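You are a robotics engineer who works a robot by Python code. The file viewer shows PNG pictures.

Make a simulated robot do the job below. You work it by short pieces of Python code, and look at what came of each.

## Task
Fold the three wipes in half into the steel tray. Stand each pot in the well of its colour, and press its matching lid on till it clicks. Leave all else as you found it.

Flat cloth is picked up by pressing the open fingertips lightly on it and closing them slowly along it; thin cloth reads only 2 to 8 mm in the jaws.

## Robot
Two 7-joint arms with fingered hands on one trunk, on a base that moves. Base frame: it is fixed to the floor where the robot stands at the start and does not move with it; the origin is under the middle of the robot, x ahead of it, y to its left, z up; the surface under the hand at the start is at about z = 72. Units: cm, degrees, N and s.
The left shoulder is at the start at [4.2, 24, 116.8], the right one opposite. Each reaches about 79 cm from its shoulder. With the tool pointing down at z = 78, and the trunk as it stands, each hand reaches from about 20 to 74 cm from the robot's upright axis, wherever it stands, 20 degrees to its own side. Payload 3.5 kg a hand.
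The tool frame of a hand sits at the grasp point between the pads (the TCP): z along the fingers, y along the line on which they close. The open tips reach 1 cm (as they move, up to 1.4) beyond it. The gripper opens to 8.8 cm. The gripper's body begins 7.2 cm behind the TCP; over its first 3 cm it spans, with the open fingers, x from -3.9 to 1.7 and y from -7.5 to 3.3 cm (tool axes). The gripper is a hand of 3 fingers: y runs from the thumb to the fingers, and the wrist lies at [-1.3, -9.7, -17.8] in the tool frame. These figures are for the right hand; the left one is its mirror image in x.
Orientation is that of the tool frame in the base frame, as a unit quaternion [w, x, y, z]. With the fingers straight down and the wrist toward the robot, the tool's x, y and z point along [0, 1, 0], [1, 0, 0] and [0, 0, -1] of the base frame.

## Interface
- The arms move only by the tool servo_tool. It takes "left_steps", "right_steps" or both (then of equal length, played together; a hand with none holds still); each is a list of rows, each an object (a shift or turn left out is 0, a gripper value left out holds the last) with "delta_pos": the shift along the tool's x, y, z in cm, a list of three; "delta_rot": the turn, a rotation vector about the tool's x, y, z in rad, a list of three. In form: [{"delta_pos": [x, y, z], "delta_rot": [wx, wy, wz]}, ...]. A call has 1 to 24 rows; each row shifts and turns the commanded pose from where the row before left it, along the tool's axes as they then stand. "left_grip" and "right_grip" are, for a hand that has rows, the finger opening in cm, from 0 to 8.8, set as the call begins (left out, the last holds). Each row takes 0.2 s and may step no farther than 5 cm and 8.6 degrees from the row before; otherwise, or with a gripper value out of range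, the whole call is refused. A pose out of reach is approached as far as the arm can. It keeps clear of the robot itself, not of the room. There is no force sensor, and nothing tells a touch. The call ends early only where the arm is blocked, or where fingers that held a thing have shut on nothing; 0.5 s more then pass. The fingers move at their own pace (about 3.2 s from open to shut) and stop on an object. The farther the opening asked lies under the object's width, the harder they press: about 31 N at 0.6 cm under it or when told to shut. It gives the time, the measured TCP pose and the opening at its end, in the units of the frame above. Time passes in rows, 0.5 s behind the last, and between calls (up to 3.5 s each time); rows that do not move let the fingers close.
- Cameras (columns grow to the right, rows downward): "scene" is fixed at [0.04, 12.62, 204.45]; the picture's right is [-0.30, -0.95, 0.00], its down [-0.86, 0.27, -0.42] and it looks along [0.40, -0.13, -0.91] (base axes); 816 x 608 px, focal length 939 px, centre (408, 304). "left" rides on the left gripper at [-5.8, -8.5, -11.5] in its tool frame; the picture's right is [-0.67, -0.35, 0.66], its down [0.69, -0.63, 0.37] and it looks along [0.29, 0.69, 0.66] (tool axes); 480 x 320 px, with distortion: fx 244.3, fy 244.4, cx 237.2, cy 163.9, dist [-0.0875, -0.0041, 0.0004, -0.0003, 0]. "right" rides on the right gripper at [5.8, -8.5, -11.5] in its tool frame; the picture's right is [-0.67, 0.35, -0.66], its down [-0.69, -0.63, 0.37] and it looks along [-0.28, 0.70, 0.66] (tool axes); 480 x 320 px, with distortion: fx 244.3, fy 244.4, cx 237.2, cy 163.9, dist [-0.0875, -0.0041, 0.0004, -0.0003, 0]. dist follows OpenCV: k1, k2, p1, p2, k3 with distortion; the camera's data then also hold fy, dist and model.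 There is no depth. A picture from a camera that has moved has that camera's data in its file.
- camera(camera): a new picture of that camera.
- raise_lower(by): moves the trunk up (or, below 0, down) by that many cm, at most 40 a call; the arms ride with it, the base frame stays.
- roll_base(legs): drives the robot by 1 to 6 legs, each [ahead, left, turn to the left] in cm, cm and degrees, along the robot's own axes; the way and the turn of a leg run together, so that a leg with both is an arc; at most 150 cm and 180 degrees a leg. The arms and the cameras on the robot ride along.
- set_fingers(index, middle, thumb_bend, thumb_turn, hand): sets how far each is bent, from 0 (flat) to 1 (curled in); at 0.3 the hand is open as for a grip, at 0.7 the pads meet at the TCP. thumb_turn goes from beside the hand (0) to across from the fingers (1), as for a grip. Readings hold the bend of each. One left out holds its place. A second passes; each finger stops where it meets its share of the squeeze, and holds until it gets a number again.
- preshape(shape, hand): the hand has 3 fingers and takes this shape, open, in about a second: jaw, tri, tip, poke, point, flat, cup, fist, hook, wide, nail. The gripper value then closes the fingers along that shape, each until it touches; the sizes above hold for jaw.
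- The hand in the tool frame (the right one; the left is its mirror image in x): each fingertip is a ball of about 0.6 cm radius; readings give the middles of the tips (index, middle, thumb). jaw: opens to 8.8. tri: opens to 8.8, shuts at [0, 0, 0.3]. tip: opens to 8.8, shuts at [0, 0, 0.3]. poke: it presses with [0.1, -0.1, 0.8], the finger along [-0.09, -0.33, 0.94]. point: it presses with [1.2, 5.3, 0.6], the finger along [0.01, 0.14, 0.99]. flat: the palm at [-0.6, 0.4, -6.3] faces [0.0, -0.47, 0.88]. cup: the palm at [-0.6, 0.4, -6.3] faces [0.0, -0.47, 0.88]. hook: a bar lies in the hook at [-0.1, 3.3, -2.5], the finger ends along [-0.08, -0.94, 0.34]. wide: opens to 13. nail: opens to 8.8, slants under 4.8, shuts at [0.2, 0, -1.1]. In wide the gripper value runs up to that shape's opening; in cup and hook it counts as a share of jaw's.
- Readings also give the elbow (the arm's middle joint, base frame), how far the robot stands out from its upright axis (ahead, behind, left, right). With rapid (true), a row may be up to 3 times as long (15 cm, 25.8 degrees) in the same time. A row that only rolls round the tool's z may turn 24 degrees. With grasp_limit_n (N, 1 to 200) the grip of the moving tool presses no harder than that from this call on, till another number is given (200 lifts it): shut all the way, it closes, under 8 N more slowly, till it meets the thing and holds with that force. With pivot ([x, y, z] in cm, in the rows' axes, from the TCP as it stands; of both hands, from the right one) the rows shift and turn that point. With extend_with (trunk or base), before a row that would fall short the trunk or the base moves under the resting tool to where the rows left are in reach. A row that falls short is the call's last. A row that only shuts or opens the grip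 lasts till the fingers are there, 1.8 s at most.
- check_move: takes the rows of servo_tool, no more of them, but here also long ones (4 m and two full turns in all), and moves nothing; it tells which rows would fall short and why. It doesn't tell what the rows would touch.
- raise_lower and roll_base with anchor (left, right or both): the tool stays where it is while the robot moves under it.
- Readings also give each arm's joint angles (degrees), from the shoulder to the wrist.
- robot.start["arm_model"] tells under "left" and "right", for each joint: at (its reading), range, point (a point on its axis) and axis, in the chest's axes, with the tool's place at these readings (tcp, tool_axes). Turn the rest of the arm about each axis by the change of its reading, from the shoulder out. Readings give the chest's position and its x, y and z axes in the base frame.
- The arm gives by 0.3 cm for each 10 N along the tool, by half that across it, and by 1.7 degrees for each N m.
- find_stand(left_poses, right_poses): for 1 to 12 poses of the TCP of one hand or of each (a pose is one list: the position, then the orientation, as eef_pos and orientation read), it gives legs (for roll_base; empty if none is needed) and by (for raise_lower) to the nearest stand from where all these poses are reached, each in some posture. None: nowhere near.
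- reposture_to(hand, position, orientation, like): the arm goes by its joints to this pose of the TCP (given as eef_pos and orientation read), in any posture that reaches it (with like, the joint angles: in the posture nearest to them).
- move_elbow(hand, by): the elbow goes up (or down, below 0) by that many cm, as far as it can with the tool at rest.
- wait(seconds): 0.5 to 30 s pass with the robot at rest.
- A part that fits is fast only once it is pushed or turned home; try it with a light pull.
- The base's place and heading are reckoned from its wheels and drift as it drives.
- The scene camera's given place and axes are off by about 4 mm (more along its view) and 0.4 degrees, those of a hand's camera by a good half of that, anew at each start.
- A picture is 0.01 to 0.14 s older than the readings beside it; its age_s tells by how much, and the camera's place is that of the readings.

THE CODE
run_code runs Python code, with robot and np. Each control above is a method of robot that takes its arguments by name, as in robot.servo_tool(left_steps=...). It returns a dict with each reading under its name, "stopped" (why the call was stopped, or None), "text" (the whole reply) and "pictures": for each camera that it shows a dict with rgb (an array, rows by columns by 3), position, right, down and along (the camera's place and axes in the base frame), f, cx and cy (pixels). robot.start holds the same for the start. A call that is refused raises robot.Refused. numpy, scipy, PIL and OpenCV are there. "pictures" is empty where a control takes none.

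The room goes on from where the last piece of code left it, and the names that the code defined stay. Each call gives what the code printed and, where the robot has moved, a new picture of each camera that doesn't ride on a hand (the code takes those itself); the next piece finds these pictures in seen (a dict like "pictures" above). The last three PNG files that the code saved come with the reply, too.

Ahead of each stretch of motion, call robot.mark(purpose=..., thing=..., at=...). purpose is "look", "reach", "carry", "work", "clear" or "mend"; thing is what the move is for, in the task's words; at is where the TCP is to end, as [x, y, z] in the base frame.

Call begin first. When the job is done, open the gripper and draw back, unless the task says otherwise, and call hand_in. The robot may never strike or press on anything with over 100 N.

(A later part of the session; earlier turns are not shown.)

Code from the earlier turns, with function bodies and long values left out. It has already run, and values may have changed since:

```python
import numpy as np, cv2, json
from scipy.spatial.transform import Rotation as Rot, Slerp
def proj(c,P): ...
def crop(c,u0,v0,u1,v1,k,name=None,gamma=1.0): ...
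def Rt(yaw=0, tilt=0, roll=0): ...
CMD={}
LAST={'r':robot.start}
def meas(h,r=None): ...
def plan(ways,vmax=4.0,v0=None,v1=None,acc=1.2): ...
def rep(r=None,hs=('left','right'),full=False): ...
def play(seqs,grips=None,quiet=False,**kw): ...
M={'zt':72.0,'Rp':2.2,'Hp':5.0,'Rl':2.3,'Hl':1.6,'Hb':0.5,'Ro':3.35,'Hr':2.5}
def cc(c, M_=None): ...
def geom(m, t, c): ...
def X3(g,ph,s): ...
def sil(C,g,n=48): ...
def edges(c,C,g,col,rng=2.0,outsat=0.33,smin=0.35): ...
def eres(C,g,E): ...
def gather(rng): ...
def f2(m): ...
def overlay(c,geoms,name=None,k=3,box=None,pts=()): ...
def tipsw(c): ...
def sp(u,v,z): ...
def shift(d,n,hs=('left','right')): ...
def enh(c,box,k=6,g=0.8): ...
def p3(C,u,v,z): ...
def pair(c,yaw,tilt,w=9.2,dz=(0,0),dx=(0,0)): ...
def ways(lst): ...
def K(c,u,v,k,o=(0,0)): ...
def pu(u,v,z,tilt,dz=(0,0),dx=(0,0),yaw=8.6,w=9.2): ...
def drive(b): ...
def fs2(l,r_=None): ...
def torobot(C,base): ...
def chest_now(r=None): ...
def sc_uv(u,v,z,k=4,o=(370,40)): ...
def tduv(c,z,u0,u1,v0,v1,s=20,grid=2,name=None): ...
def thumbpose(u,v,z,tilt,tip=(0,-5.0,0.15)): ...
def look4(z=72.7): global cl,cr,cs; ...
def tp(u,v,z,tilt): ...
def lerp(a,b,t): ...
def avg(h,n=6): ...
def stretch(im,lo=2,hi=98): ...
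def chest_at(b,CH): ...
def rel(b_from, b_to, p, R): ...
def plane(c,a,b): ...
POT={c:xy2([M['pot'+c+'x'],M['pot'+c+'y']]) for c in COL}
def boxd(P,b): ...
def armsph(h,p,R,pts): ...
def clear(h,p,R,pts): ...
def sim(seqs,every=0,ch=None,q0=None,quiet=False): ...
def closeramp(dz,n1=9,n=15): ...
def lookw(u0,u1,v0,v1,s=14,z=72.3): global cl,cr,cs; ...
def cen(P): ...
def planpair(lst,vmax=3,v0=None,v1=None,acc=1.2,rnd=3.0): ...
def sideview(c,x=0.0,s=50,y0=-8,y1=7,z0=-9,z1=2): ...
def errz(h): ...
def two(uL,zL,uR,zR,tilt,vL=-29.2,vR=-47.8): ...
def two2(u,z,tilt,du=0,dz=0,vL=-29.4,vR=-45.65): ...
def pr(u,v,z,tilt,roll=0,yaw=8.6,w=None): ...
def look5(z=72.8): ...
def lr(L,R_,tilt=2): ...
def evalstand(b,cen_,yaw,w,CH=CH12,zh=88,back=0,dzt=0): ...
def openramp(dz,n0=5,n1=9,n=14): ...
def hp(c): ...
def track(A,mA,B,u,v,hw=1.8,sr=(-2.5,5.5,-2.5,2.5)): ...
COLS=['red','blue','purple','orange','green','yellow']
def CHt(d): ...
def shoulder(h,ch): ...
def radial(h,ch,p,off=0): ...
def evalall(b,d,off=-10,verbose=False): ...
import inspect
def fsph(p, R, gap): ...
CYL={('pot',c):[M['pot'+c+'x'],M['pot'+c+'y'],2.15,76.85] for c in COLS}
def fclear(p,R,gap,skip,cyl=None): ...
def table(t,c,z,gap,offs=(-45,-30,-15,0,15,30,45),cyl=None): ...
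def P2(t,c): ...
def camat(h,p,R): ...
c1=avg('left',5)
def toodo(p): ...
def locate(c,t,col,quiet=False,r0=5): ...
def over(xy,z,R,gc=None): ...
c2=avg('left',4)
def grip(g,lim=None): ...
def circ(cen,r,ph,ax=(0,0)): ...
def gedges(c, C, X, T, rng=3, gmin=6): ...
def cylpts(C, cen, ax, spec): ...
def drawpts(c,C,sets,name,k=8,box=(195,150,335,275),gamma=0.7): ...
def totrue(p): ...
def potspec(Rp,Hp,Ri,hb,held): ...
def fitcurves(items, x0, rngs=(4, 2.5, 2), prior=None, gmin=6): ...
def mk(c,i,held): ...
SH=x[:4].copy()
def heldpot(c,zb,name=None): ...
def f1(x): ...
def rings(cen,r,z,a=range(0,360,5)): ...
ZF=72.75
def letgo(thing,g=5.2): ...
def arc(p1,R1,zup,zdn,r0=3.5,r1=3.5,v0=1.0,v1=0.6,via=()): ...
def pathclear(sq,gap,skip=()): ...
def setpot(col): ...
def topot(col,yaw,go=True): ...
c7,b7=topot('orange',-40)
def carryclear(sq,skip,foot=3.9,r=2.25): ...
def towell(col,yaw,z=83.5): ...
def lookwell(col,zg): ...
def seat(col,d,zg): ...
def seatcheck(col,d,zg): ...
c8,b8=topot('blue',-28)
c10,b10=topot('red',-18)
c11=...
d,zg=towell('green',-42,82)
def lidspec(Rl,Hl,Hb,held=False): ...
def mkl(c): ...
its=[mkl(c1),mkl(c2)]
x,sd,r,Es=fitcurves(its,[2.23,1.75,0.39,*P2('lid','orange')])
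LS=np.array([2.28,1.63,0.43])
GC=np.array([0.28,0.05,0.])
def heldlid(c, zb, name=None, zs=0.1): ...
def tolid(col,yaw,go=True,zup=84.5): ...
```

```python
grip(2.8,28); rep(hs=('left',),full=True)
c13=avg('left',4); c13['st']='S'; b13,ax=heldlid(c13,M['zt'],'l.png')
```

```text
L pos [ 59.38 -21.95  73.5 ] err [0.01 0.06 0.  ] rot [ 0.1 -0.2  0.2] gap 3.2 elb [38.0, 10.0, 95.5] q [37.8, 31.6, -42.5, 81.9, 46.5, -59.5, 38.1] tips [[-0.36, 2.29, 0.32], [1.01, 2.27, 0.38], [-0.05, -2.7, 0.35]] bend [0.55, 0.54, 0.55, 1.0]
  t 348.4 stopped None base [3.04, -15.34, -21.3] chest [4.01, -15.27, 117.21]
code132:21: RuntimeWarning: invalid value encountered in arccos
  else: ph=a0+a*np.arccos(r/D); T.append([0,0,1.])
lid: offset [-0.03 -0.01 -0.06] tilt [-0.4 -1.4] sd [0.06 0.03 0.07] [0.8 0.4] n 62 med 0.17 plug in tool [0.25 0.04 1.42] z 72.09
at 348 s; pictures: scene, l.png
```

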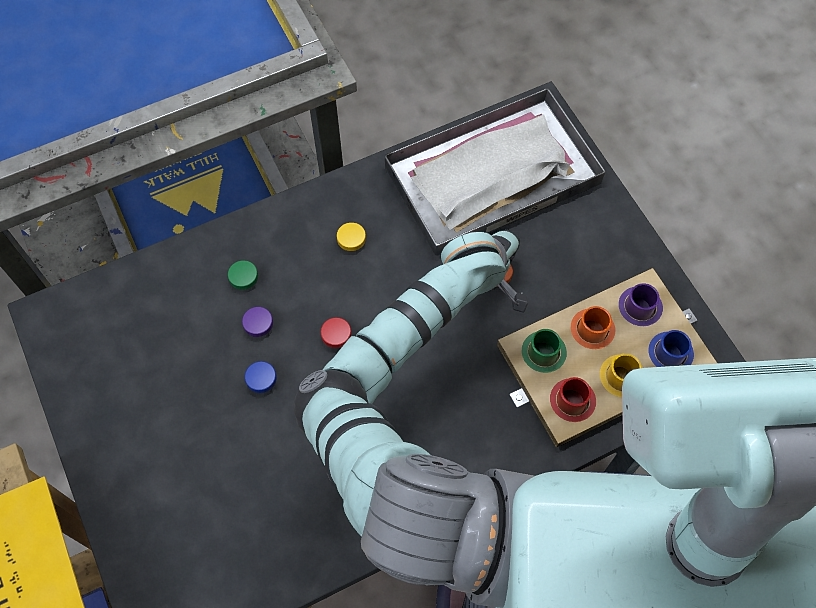

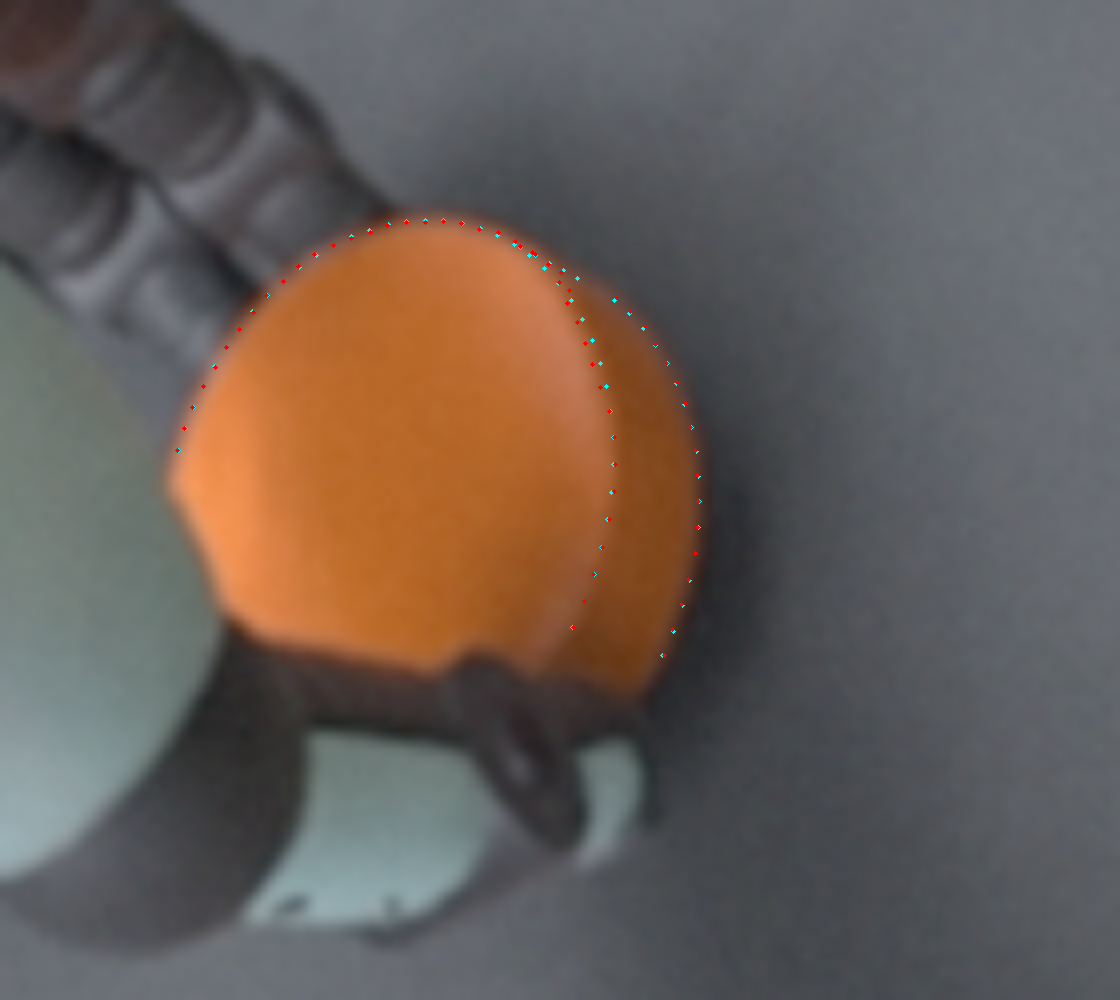

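```python
ZTOP=ZF+4.85
def potrim(c,col,name=None):
    C=cc(c); w=P2('well',col); Rp,Hp,Ri,_=SH
    spec=[('c',a,Ri,Hp) for a in range(-40,75,5)]+[('c',a,Rp,Hp) for a in range(-45,80,5)]+[('s',s_,Rp,h) for s_ in(1,-1) for h in np.arange(1.8,4.5,0.2)]
    f=lambda x: cylpts(C,np.array([w[0]+x[0],w[1]+x[1],ZTOP-Hp]),(0,0),spec)
    x,sd,r,Es=fitcurves([(c,f)],np.zeros(2),rngs=(2.5,2,1.5),gmin=5)
    print('pot against well',x.round(2),'sd',sd.round(2),'n',len(r),'med',np.median(np.abs(r)).round(2))
    if name: drawpts(c,C,c.get('lidpts',[])+[(proj(C,f(x)[0]),(255,255,0)),(Es[0][:,1:3],(255,0,0))],name,box=(200,160,340,285))
    return w+x
def topotlid(col,yaw,z=83):
    zg=meas('left')[0][2]; R=Rt(yaw); w=toodo(P2('well',col)); p=over(w,80.4,R); sq=arc(p,R,z,z,5,2.5,v0=0.9)
    cl_=carryclear(sq,[('lid',col)],foot=1.4,r=2.3); pc=pathclear(sq,4.0,[('lid',col)]); print('rows',len(sq['left']),'lid',cl_,'fingers',pc); sim(sq); assert cl_[0]>0.7 and pc[0]>0.7
    robot.mark(purpose='carry',thing=col+' lid',at=over(w,78.9,R).round(1).tolist())
    play(sq,grips={'left':2.0}); rep(hs=('left',),full=True)
    return looklid(col,zg)
def looklid(col,zg):
    c=avg('left',5); c['st']='S'
    b,ax=heldlid(c,c['tool'][0][2]-(zg-M['zt']))
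    locate(c,'well',col,r0=3); q=potrim(c,col,'l.png'); d=q-b[:2]; print('correction',d.round(2)); return d,zg,ax,c
d,zg,ax,c14=topotlid('orange',-48)
```

```text
rows 11 lid (1.3, 'potorange', 10) fingers (1.8, 'potorange', 10)
left max err 0.01 clear (6.5, 'cam/potgreen', 0) q end [ 40.  20. -50. 102.  42. -89.  66.] elb [37. -1. 94.]
L pos [ 45.32 -31.97  80.41] err [0.02 0.1  0.01] rot [ 0.2 -0.2  0.1] gap 3.22 elb [36.2, 4.4, 93.5]
  t 351.1 stopped None base [3.04, -15.34, -21.3] chest [3.98, -15.31, 117.21]
L pos [ 45.32 -31.97  80.41] err [0.02 0.1  0.01] rot [ 0.2 -0.2  0.1] gap 3.22 elb [36.2, 4.4, 93.5] q [39.0, 20.2, -49.9, 103.0, 41.8, -89.5, 65.4] tips [[-0.42, 2.3, 0.27], [1.01, 2.27, 0.38], [-0.03, -2.86, 0.3]] bend [0.55, 0.54, 0.55, 1.0]
  t 351.1 stopped None base [3.04, -15.34, -21.3] chest [3.98, -15.31, 117.21]
lid: offset [-0.08  0.02 -0.05] tilt [-0.4 -1. ] sd [0.1  0.05 0.11] [0.9 1. ] n 47 med 0.1 plug in tool [ 0.23 -0.02  1.41] z 79.0
wellorange n 34 res 0.07+-0.39 moved [0.08 0.05] odo [ 45.63 -31.87]
pot against well [-0.02  0.05] sd [0.01 0.01] n 46 med 0.41
correction [ 0.13 -0.02]
at 351 s; pictures: scene, l.png
```

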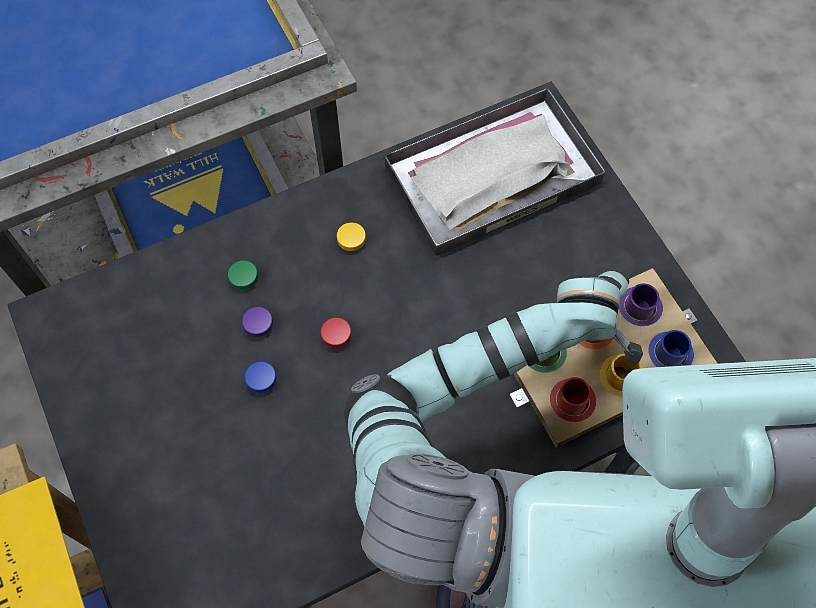

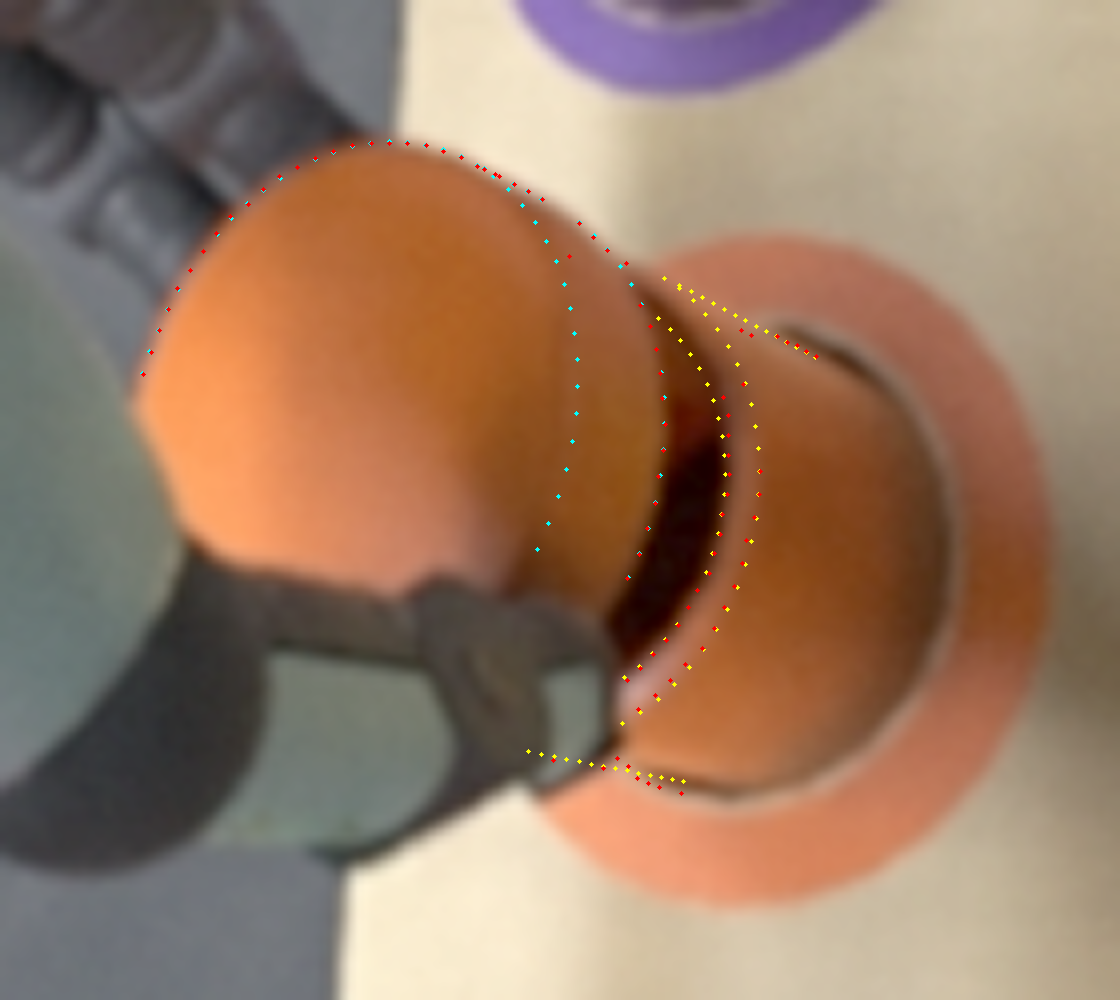

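```python
def lidz(c,name=None):
    # the lid's pose with a free height
    return heldlid(c,c['tool'][0][2]-1.39,name,zs=0.15)
p0,R0=CMD['left']
sq=plan({'left':[(p0+[d[0],d[1],-0.6],R0,0.2),(np.r_[p0[:2]+d,78.45],R0)]},vmax=0.6,v0=0.6,v1=0.25)
play(sq); rep(hs=('left',),full=True)
c15=avg('left',4); c15['st']='S'; b,ax=lidz(c15,'l.png'); print((b[:2]-P2('well','orange')).round(2))
crop(c15,195,150,335,275,8,'l2.png',0.7);
```

```text
L pos [ 45.45 -32.04  78.61] err [0.02 0.04 0.16] rot [ 0.1 -0.2 -0.1] gap 3.24 elb [35.8, 4.4, 93.2]
  t 352.3 stopped None base [3.04, -15.34, -21.3] chest [3.94, -15.3, 117.22]
L pos [ 45.45 -32.04  78.61] err [0.02 0.04 0.16] rot [ 0.1 -0.2 -0.1] gap 3.24 elb [35.8, 4.4, 93.2] q [38.3, 20.0, -51.0, 100.3, 39.2, -85.4, 63.9] tips [[-0.42, 2.3, 0.27], [0.88, 2.25, 0.39], [-0.02, -2.78, 0.1]] bend [0.55, 0.54, 0.55, 1.0]
  t 352.3 stopped None base [3.04, -15.34, -21.3] chest [3.94, -15.3, 117.22]
lid: offset [ 0.05  0.01 -0.05] tilt [ 1.8 -0.4] sd [0.15 0.06 0.15] [0.9 1. ] n 36 med 0.17 plug in tool [0.32 0.08 1.44] z 77.17
[ 0.12 -0.02]
at 352 s; pictures: scene, l.png, l2.png
```

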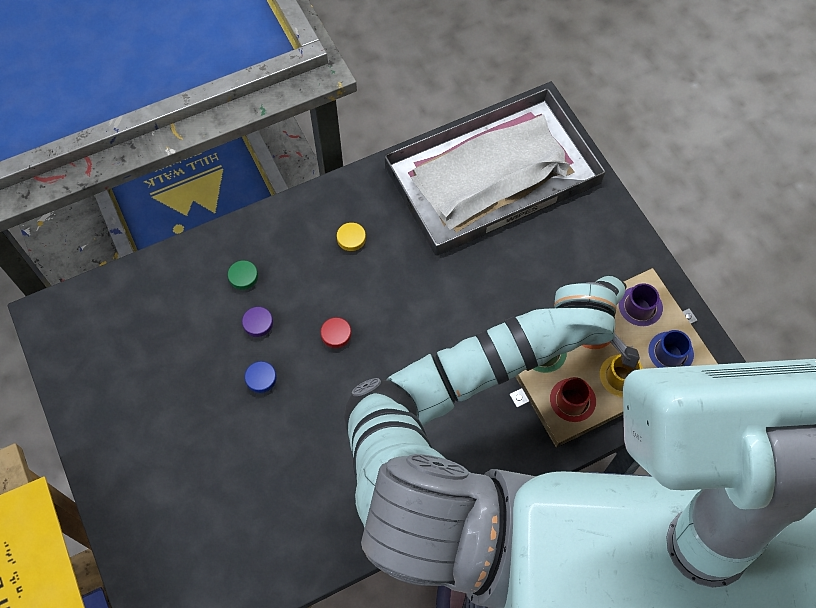

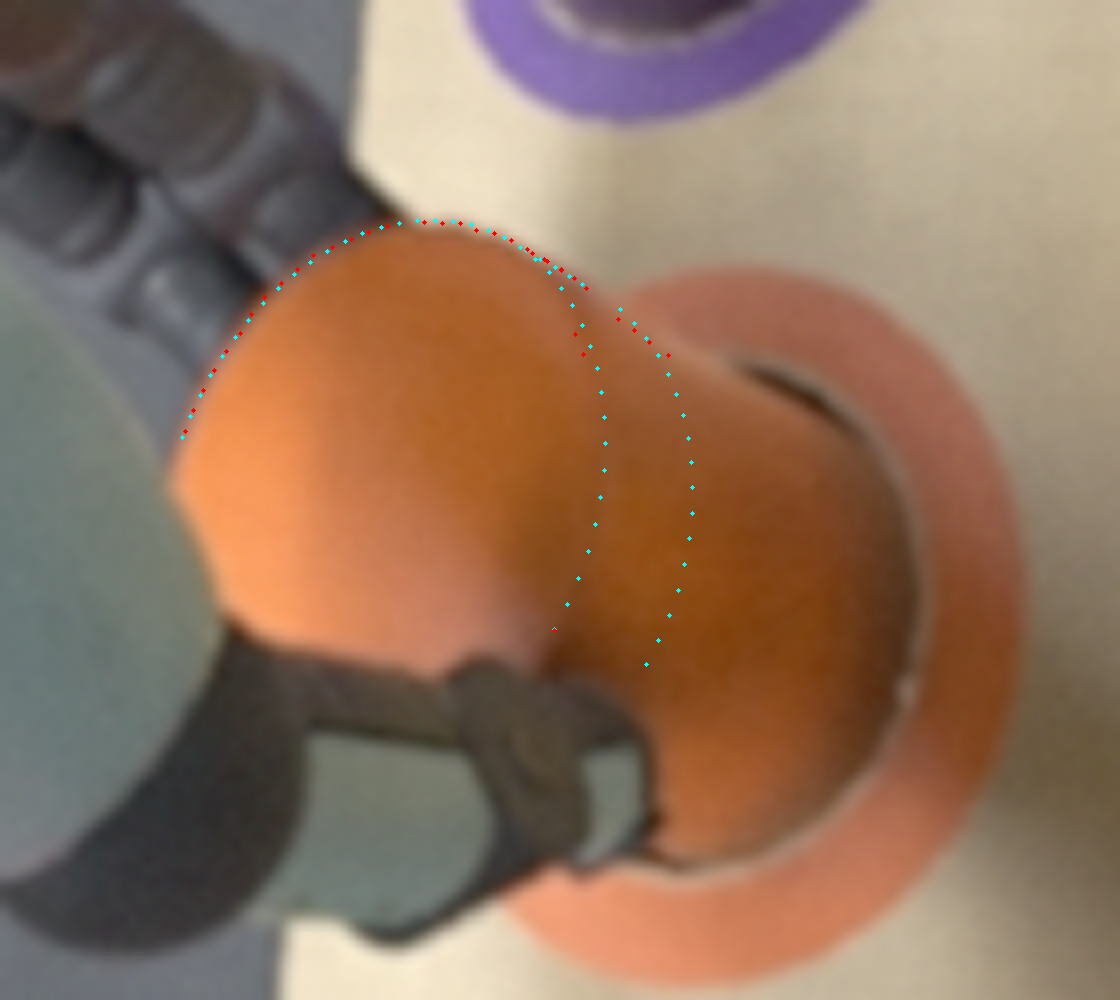

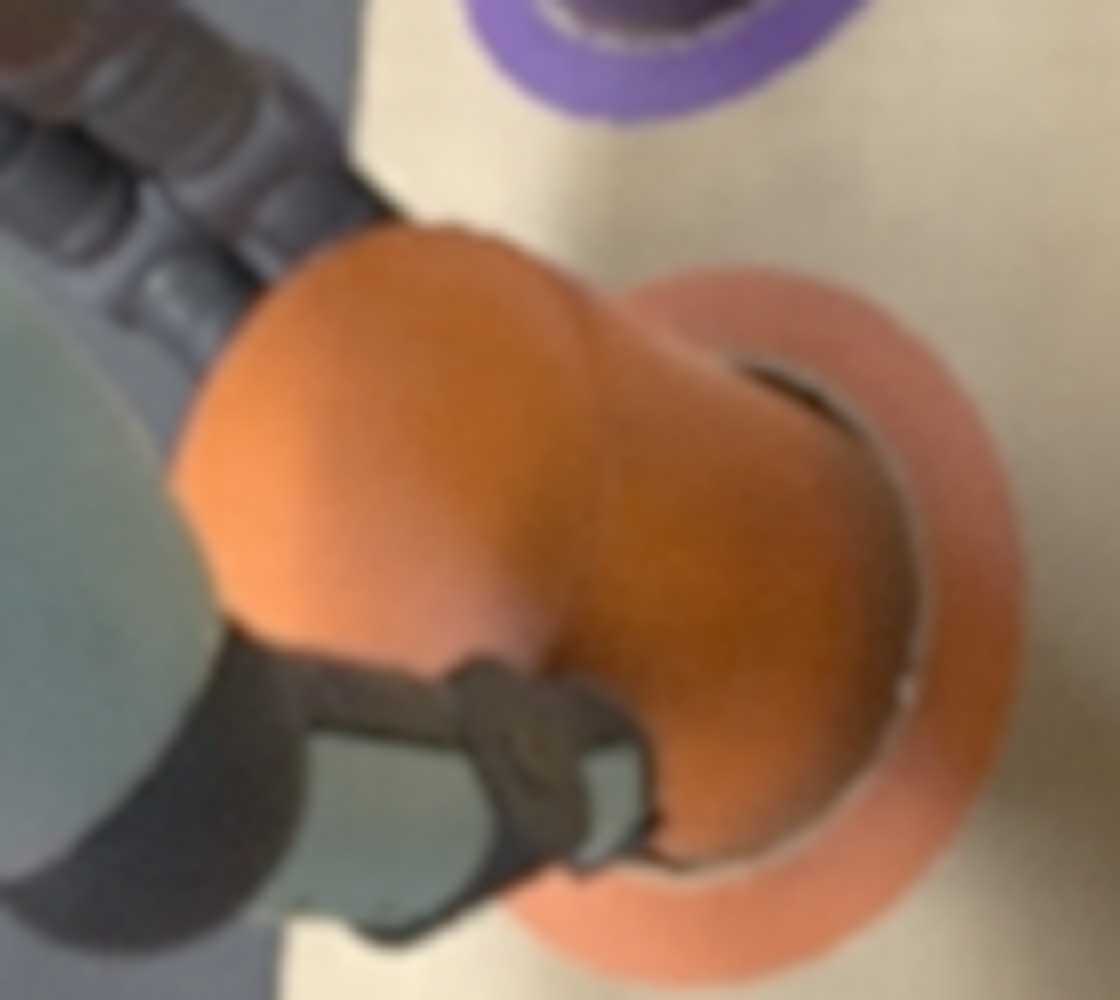

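```python
p0,R0=CMD['left']
robot.mark(purpose='work',thing='orange lid',at=np.r_[p0[:2],78.3].round(1).tolist())
play(shift([0,0,-0.9],4,('left',))); rep(hs=('left',),full=True)
c16=avg('left',4); c16['st']='S'; b,ax=lidz(c16,'l.png'); print((b[:2]-P2('well','orange')).round(2))
crop(c16,195,150,335,275,8,'l2.png',0.7);
```

```text
L pos [ 45.41 -32.08  78.36] err [-0.02  0.    0.81] rot [-0.1 -0.3  0.1] gap 3.13 elb [36.1, 4.5, 93.5]
  t 353.3 stopped None base [3.04, -15.34, -21.3] chest [3.74, -15.22, 117.26]
L pos [ 45.41 -32.08  78.36] err [-0.02  0.    0.81] rot [-0.1 -0.3  0.1] gap 3.13 elb [36.1, 4.5, 93.5] q [38.8, 20.4, -52.1, 99.5, 38.9, -83.9, 64.4] tips [[-0.64, 2.24, 0.3], [1.06, 2.14, 0.35], [0.14, -2.81, 0.23]] bend [0.56, 0.55, 0.56, 1.0]
  t 353.3 stopped None base [3.04, -15.34, -21.3] chest [3.74, -15.22, 117.26]
lid: offset [ 0.21 -0.04 -0.11] tilt [ 0.6 -3.5] sd [0.2  0.09 0.2 ] [1.4 1.9] n 35 med 0.18 plug in tool [0.4  0.22 1.5 ] z 76.86
[ 0.23 -0.11]
at 353 s; pictures: scene, l.png, l2.png
```

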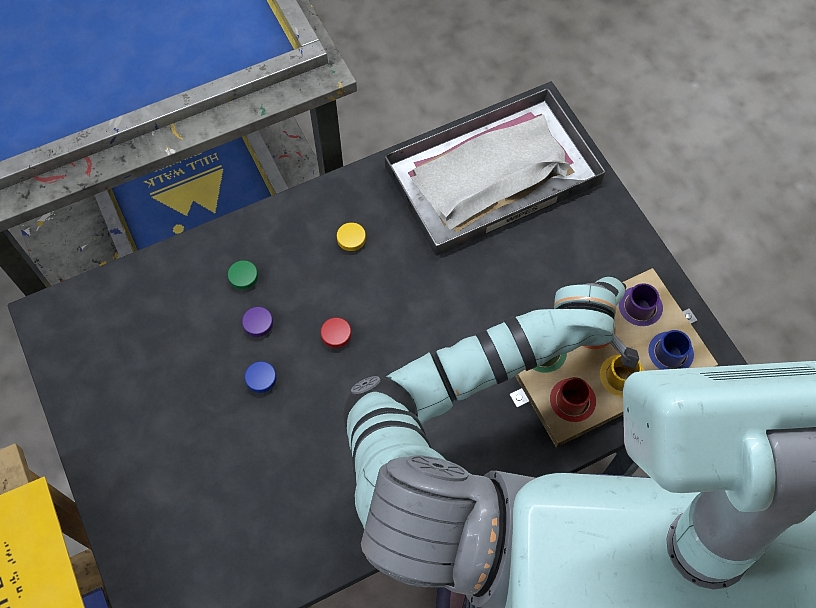

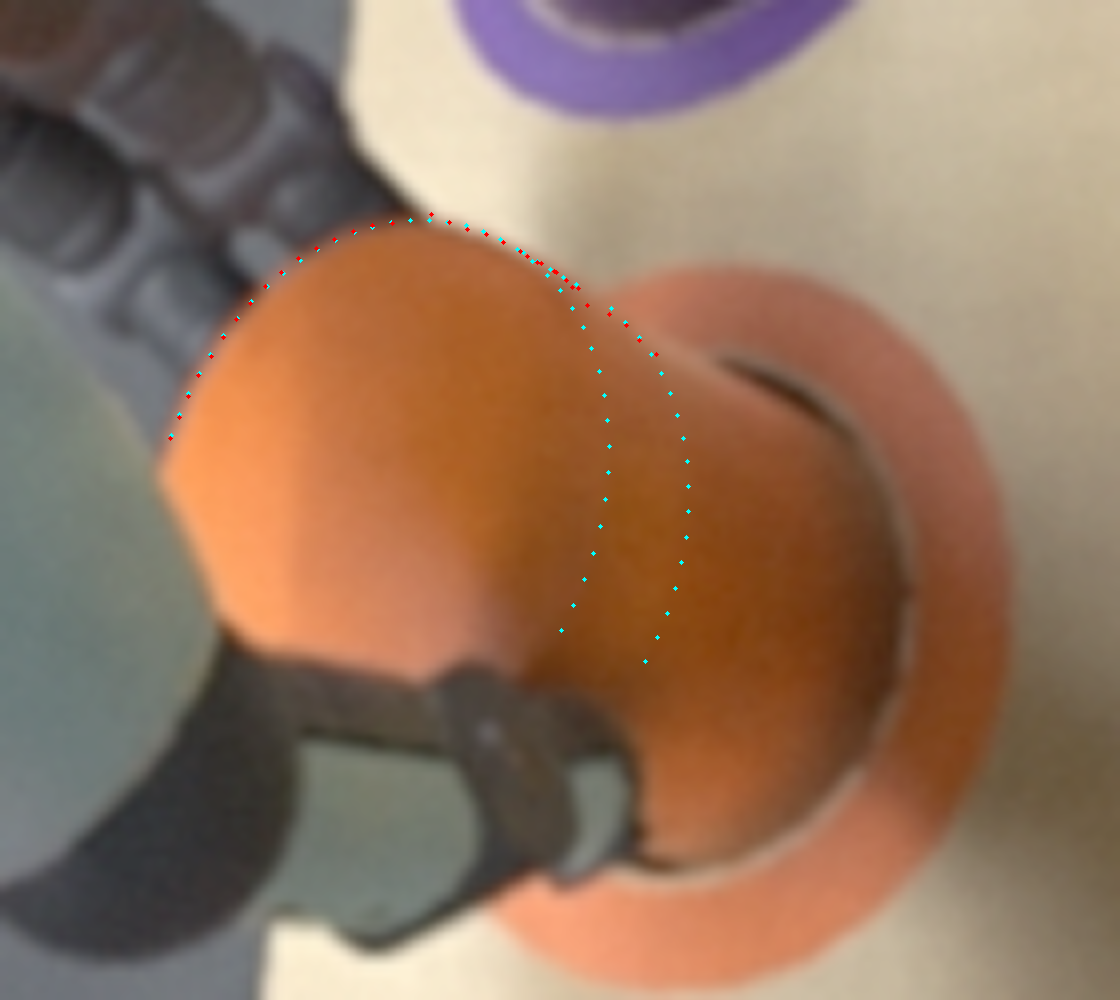

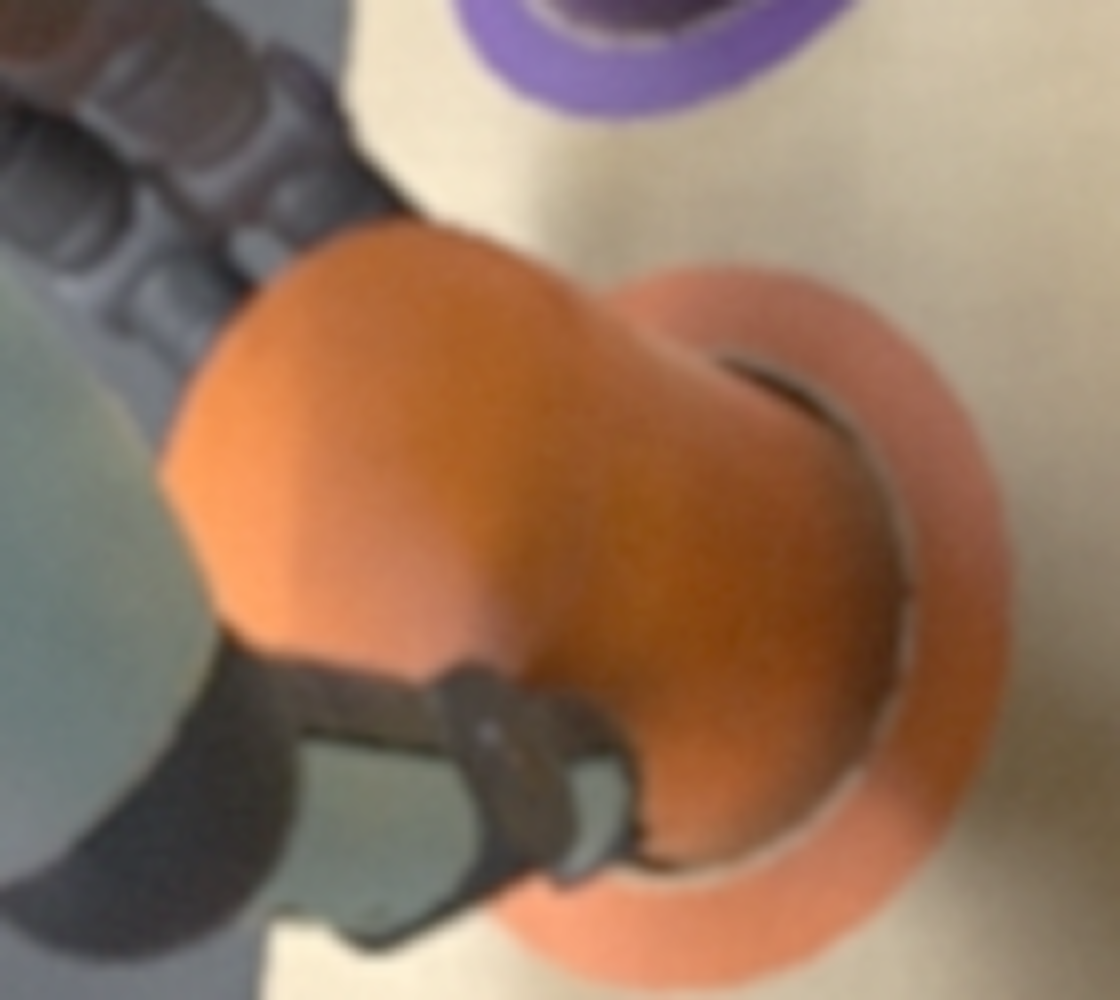

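```python
p0,R0=CMD['left']
zs=[77.35,77.2,77.2]
play({'left':[(np.r_[p0[:2],z],R0) for z in zs]}); rep(hs=('left',),full=True)
zs=[77.7,78.3,78.8,79.15,79.4]
play({'left':[(np.r_[p0[:2],z],R0) for z in zs]}); rep(hs=('left',),full=True)
c17=avg('left',4); c17['st']='S'
crop(c17,195,150,335,275,8,'l2.png',0.7);
```

```text
L pos [ 45.43 -32.11  78.28] err [-0.   -0.03  1.08] rot [-0.1 -0.3  0.1] gap 3.17 elb [36.1, 4.5, 93.4]
  t 354.0 stopped None base [3.04, -15.34, -21.3] chest [3.69, -15.19, 117.25]
L pos [ 45.43 -32.11  78.28] err [-0.   -0.03  1.08] rot [-0.1 -0.3  0.1] gap 3.17 elb [36.1, 4.5, 93.4] q [38.8, 20.4, -52.1, 99.2, 38.7, -83.6, 64.2] tips [[-0.64, 2.24, 0.3], [1.06, 2.14, 0.35], [0.14, -2.81, 0.23]] bend [0.56, 0.55, 0.57, 1.0]
  t 354.0 stopped None base [3.04, -15.34, -21.3] chest [3.69, -15.19, 117.25]
L pos [ 45.44 -31.97  79.41] err [0.01 0.11 0.01] rot [ 0.  -0.1  0.1] gap 3.13 elb [36.2, 4.5, 93.5]
  t 355.3 stopped None base [3.04, -15.34, -21.3] chest [3.98, -15.31, 117.23]
L pos [ 45.44 -31.97  79.41] err [0.01 0.11 0.01] rot [ 0.  -0.1  0.1] gap 3.13 elb [36.2, 4.5, 93.5] q [39.0, 20.6, -51.1, 101.6, 40.6, -86.9, 65.1] tips [[-0.52, 2.21, 0.28], [1.0, 2.3, 0.5], [0.14, -2.81, 0.23]] bend [0.55, 0.55, 0.55, 1.0]
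  t 355.3 stopped None base [3.04, -15.34, -21.3] chest [3.98, -15.31, 117.23]
at 355 s; pictures: scene, l2.png
```

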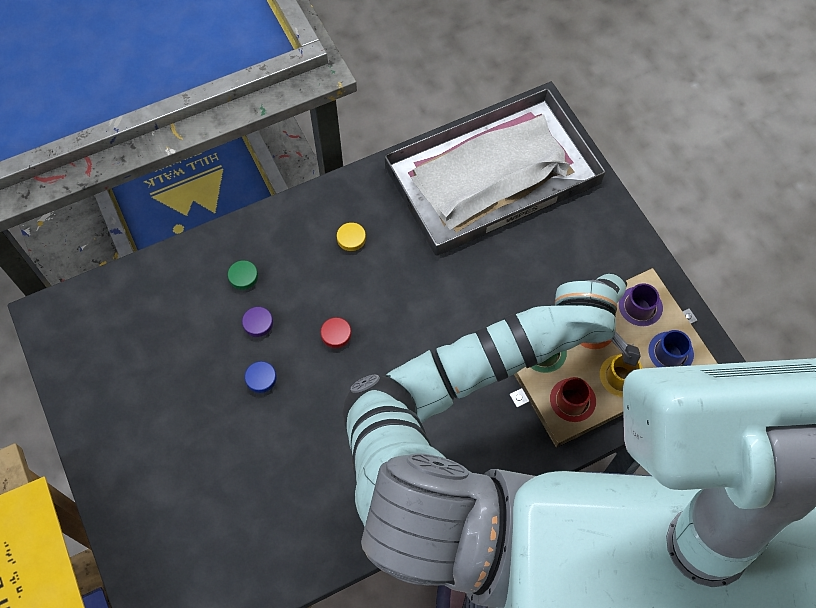

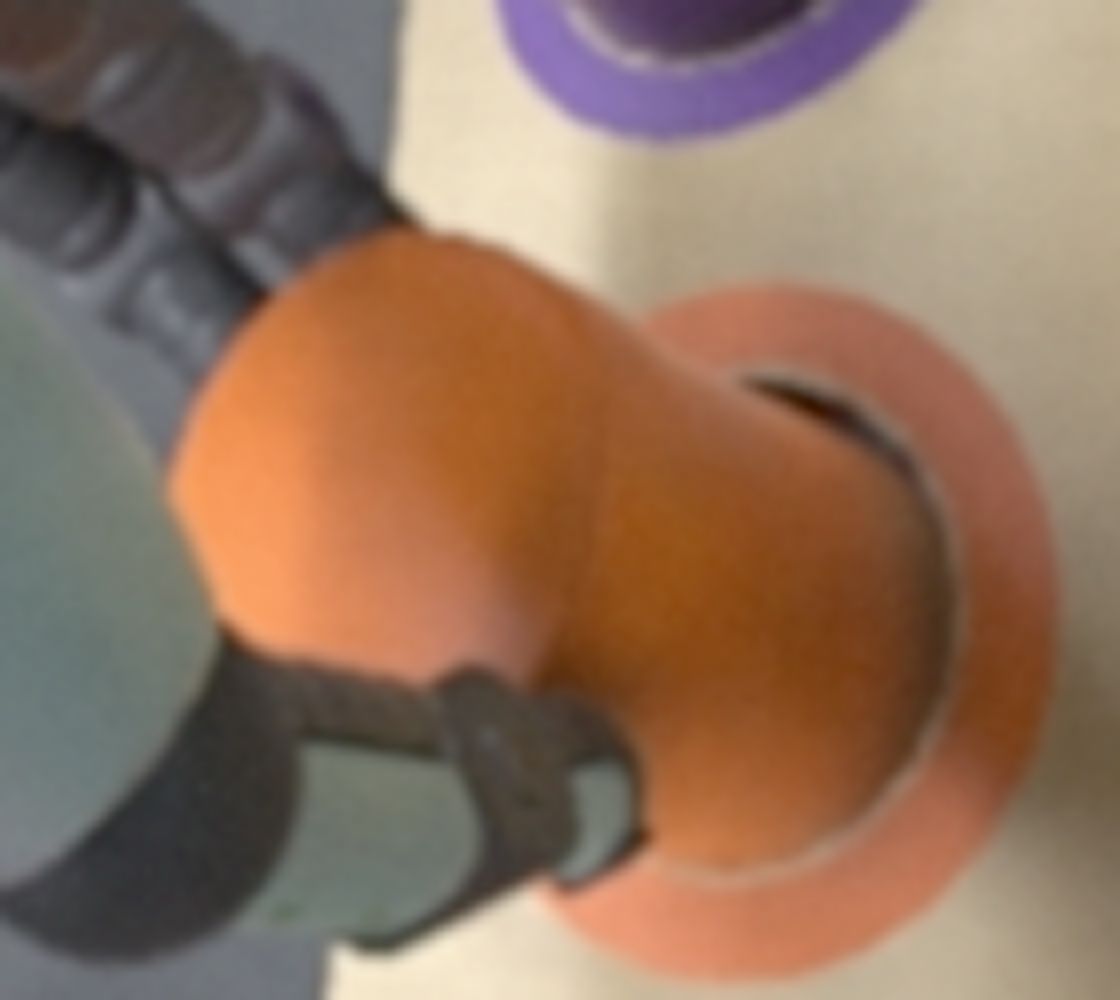

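```python
def setback(col,z=78.42):
    p0,R0=CMD['left']; play(plan({'left':[(np.r_[p0[:2],z],R0)]},vmax=0.45,v0=0.45,v1=0.25))
    assert errz('left')<0.3
    letgo(col+' lid',5.4); w=P2('well',col); CYL[('lid',col)]=[w[0],w[1],2.28,78.85]; POT[col]=(*POT[col][:2],78.85)
    c=avg('left',3); c['st']='S'; crop(c,195,150,335,275,6,'l2.png',0.7); return c
c18=setback('orange')
c19,b19=tolid('yellow',-20)
```

```text
L pos [ 45.41 -32.01  78.51] err [-0.02  0.07  0.09] rot [ 0.2 -0.2 -0.1] gap 3.15 elb [36.0, 4.5, 93.4]
  t 356.3 stopped None base [3.04, -15.34, -21.3] chest [3.97, -15.31, 117.23]
yellow rows 17 fingers (0.7, 'lidorange', 0)
left max err 0.01 clear (6.8, 'body/potorange', 0) q end [ 37.  43. -30.  62.  55. -49.  30.] elb [41.  9. 99.]
L pos [72.61 -1.81 73.52] err [0.05 0.09 0.02] rot [ 0.   0.2 -0.1] gap 6.17 elb [39.0, 15.5, 98.6]
  t 361.6 stopped None base [3.04, -15.34, -21.3] chest [4.05, -15.22, 117.17]
lid: offset [-0.12 -0.08  0.04] tilt [ 0.3 -0.3] sd [0.06 0.01 0.06] [0.6 0.4] n 61 med 0.11 plug in tool [ 0.16 -0.03  1.33] z 72.19
at 362 s; pictures: scene, l2.png, l.png
```

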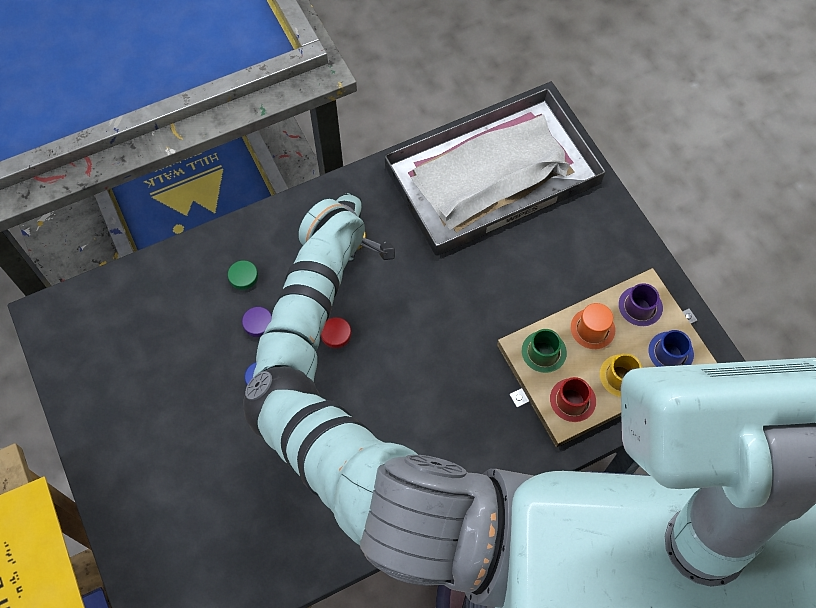

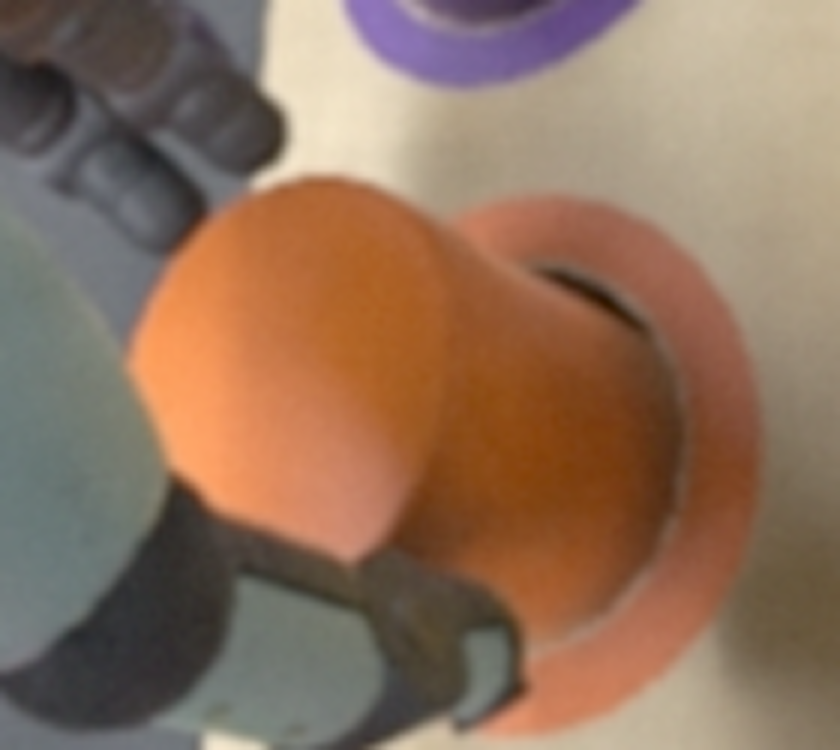

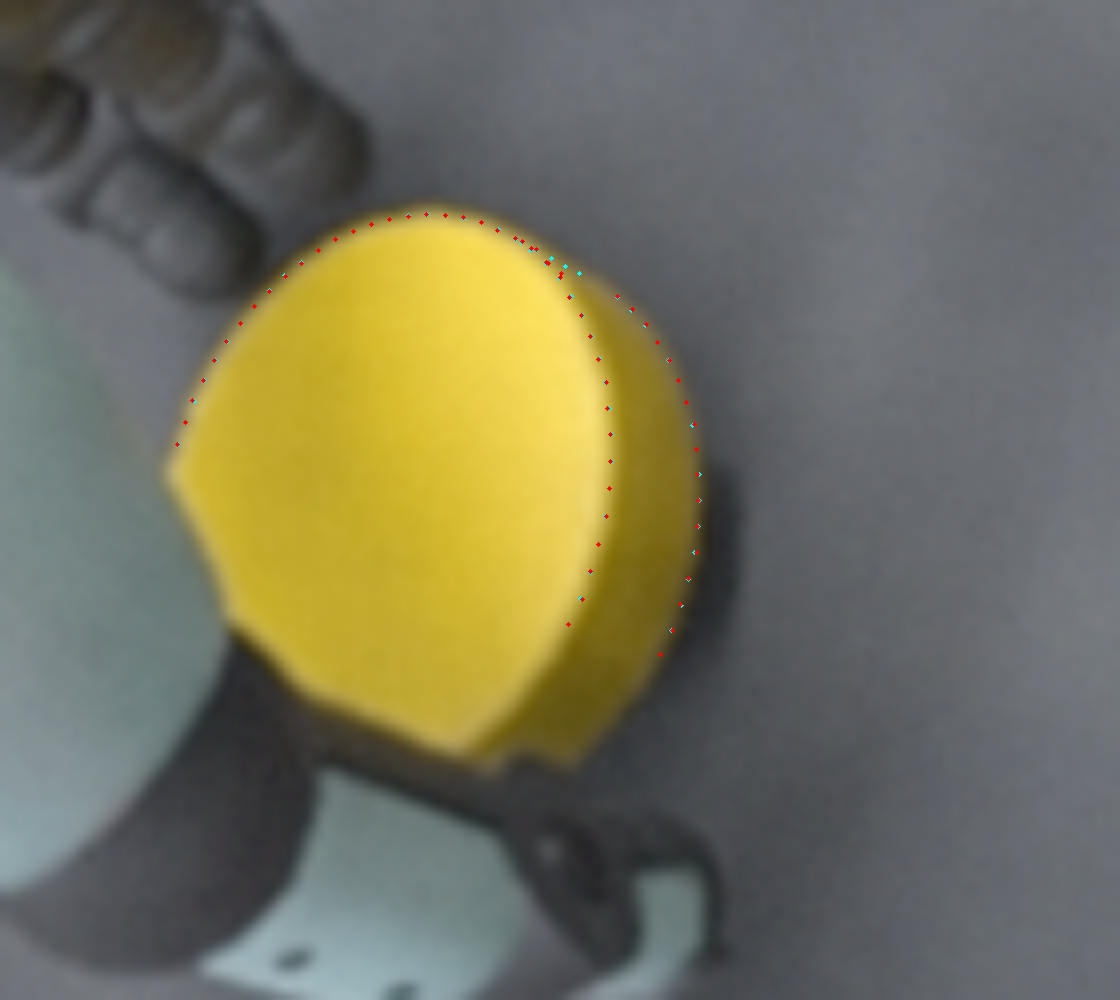

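```python
def griplid():
    grip(2.0,28); r=LAST['r']; print('gap',r['left_finger_gap'],r['left_fingertips']); assert 2.8<r['left_finger_gap']<4.4
    c=avg('left',4); c['st']='S'; b,ax=heldlid(c,M['zt'],'l2.png'); assert np.degrees(np.arccos(ax[2]))<5 and abs(b[2]-M['zt'])<0.3
    return c
c20=griplid()
d,zg,ax,c21=topotlid('yellow',-53)
```

```text
gap 3.2 [[-0.44, 2.4, 0.22], [1.01, 2.52, 0.26], [-0.06, -2.6, 0.28]]
lid: offset [-0.03 -0.1   0.07] tilt [0.7 0.4] sd [0.07 0.01 0.07] [0.6 0.4] n 61 med 0.11 plug in tool [0.17 0.06 1.32] z 72.21
rows 18 lid (1.3, 'potyellow', 17) fingers (1.8, 'potyellow', 17)
left max err 0.01 clear (8.5, 'body/table', 0) q end [ 36.  16. -57. 110.  38. -96.  71.] elb [34. -2. 92.]
L pos [ 36.94 -33.33  80.48] err [-0.06 -0.05  0.08] rot [ 0.  -0.1  0.1] gap 3.19 elb [33.5, 3.2, 91.7]
  t 367.2 stopped None base [3.04, -15.34, -21.3] chest [3.95, -15.3, 117.23]
L pos [ 36.94 -33.33  80.48] err [-0.06 -0.05  0.08] rot [ 0.  -0.1  0.1] gap 3.19 elb [33.5, 3.2, 91.7] q [35.3, 15.7, -56.8, 110.4, 38.3, -96.9, 70.9] tips [[-0.44, 2.4, 0.22], [1.01, 2.52, 0.26], [-0.06, -2.6, 0.28]] bend [0.53, 0.53, 0.55, 1.0]
  t 367.2 stopped None base [3.04, -15.34, -21.3] chest [3.95, -15.3, 117.23]
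lid: offset [ 0.06 -0.11  0.02] tilt [ 0.1 -0.7] sd [0.08 0.05 0.09] [0.9 0.7] n 48 med 0.14 plug in tool [0.25 0.18 1.37] z 79.11
wellyellow n 35 res 0.25+-0.35 moved [-0.1   0.01] odo [ 37.15 -33.14]
pot against well [0.05 0.11] sd [0.01 0.01] n 51 med 0.72
correction [-0.05  0.28]
at 367 s; pictures: scene, l2.png, l.png
```

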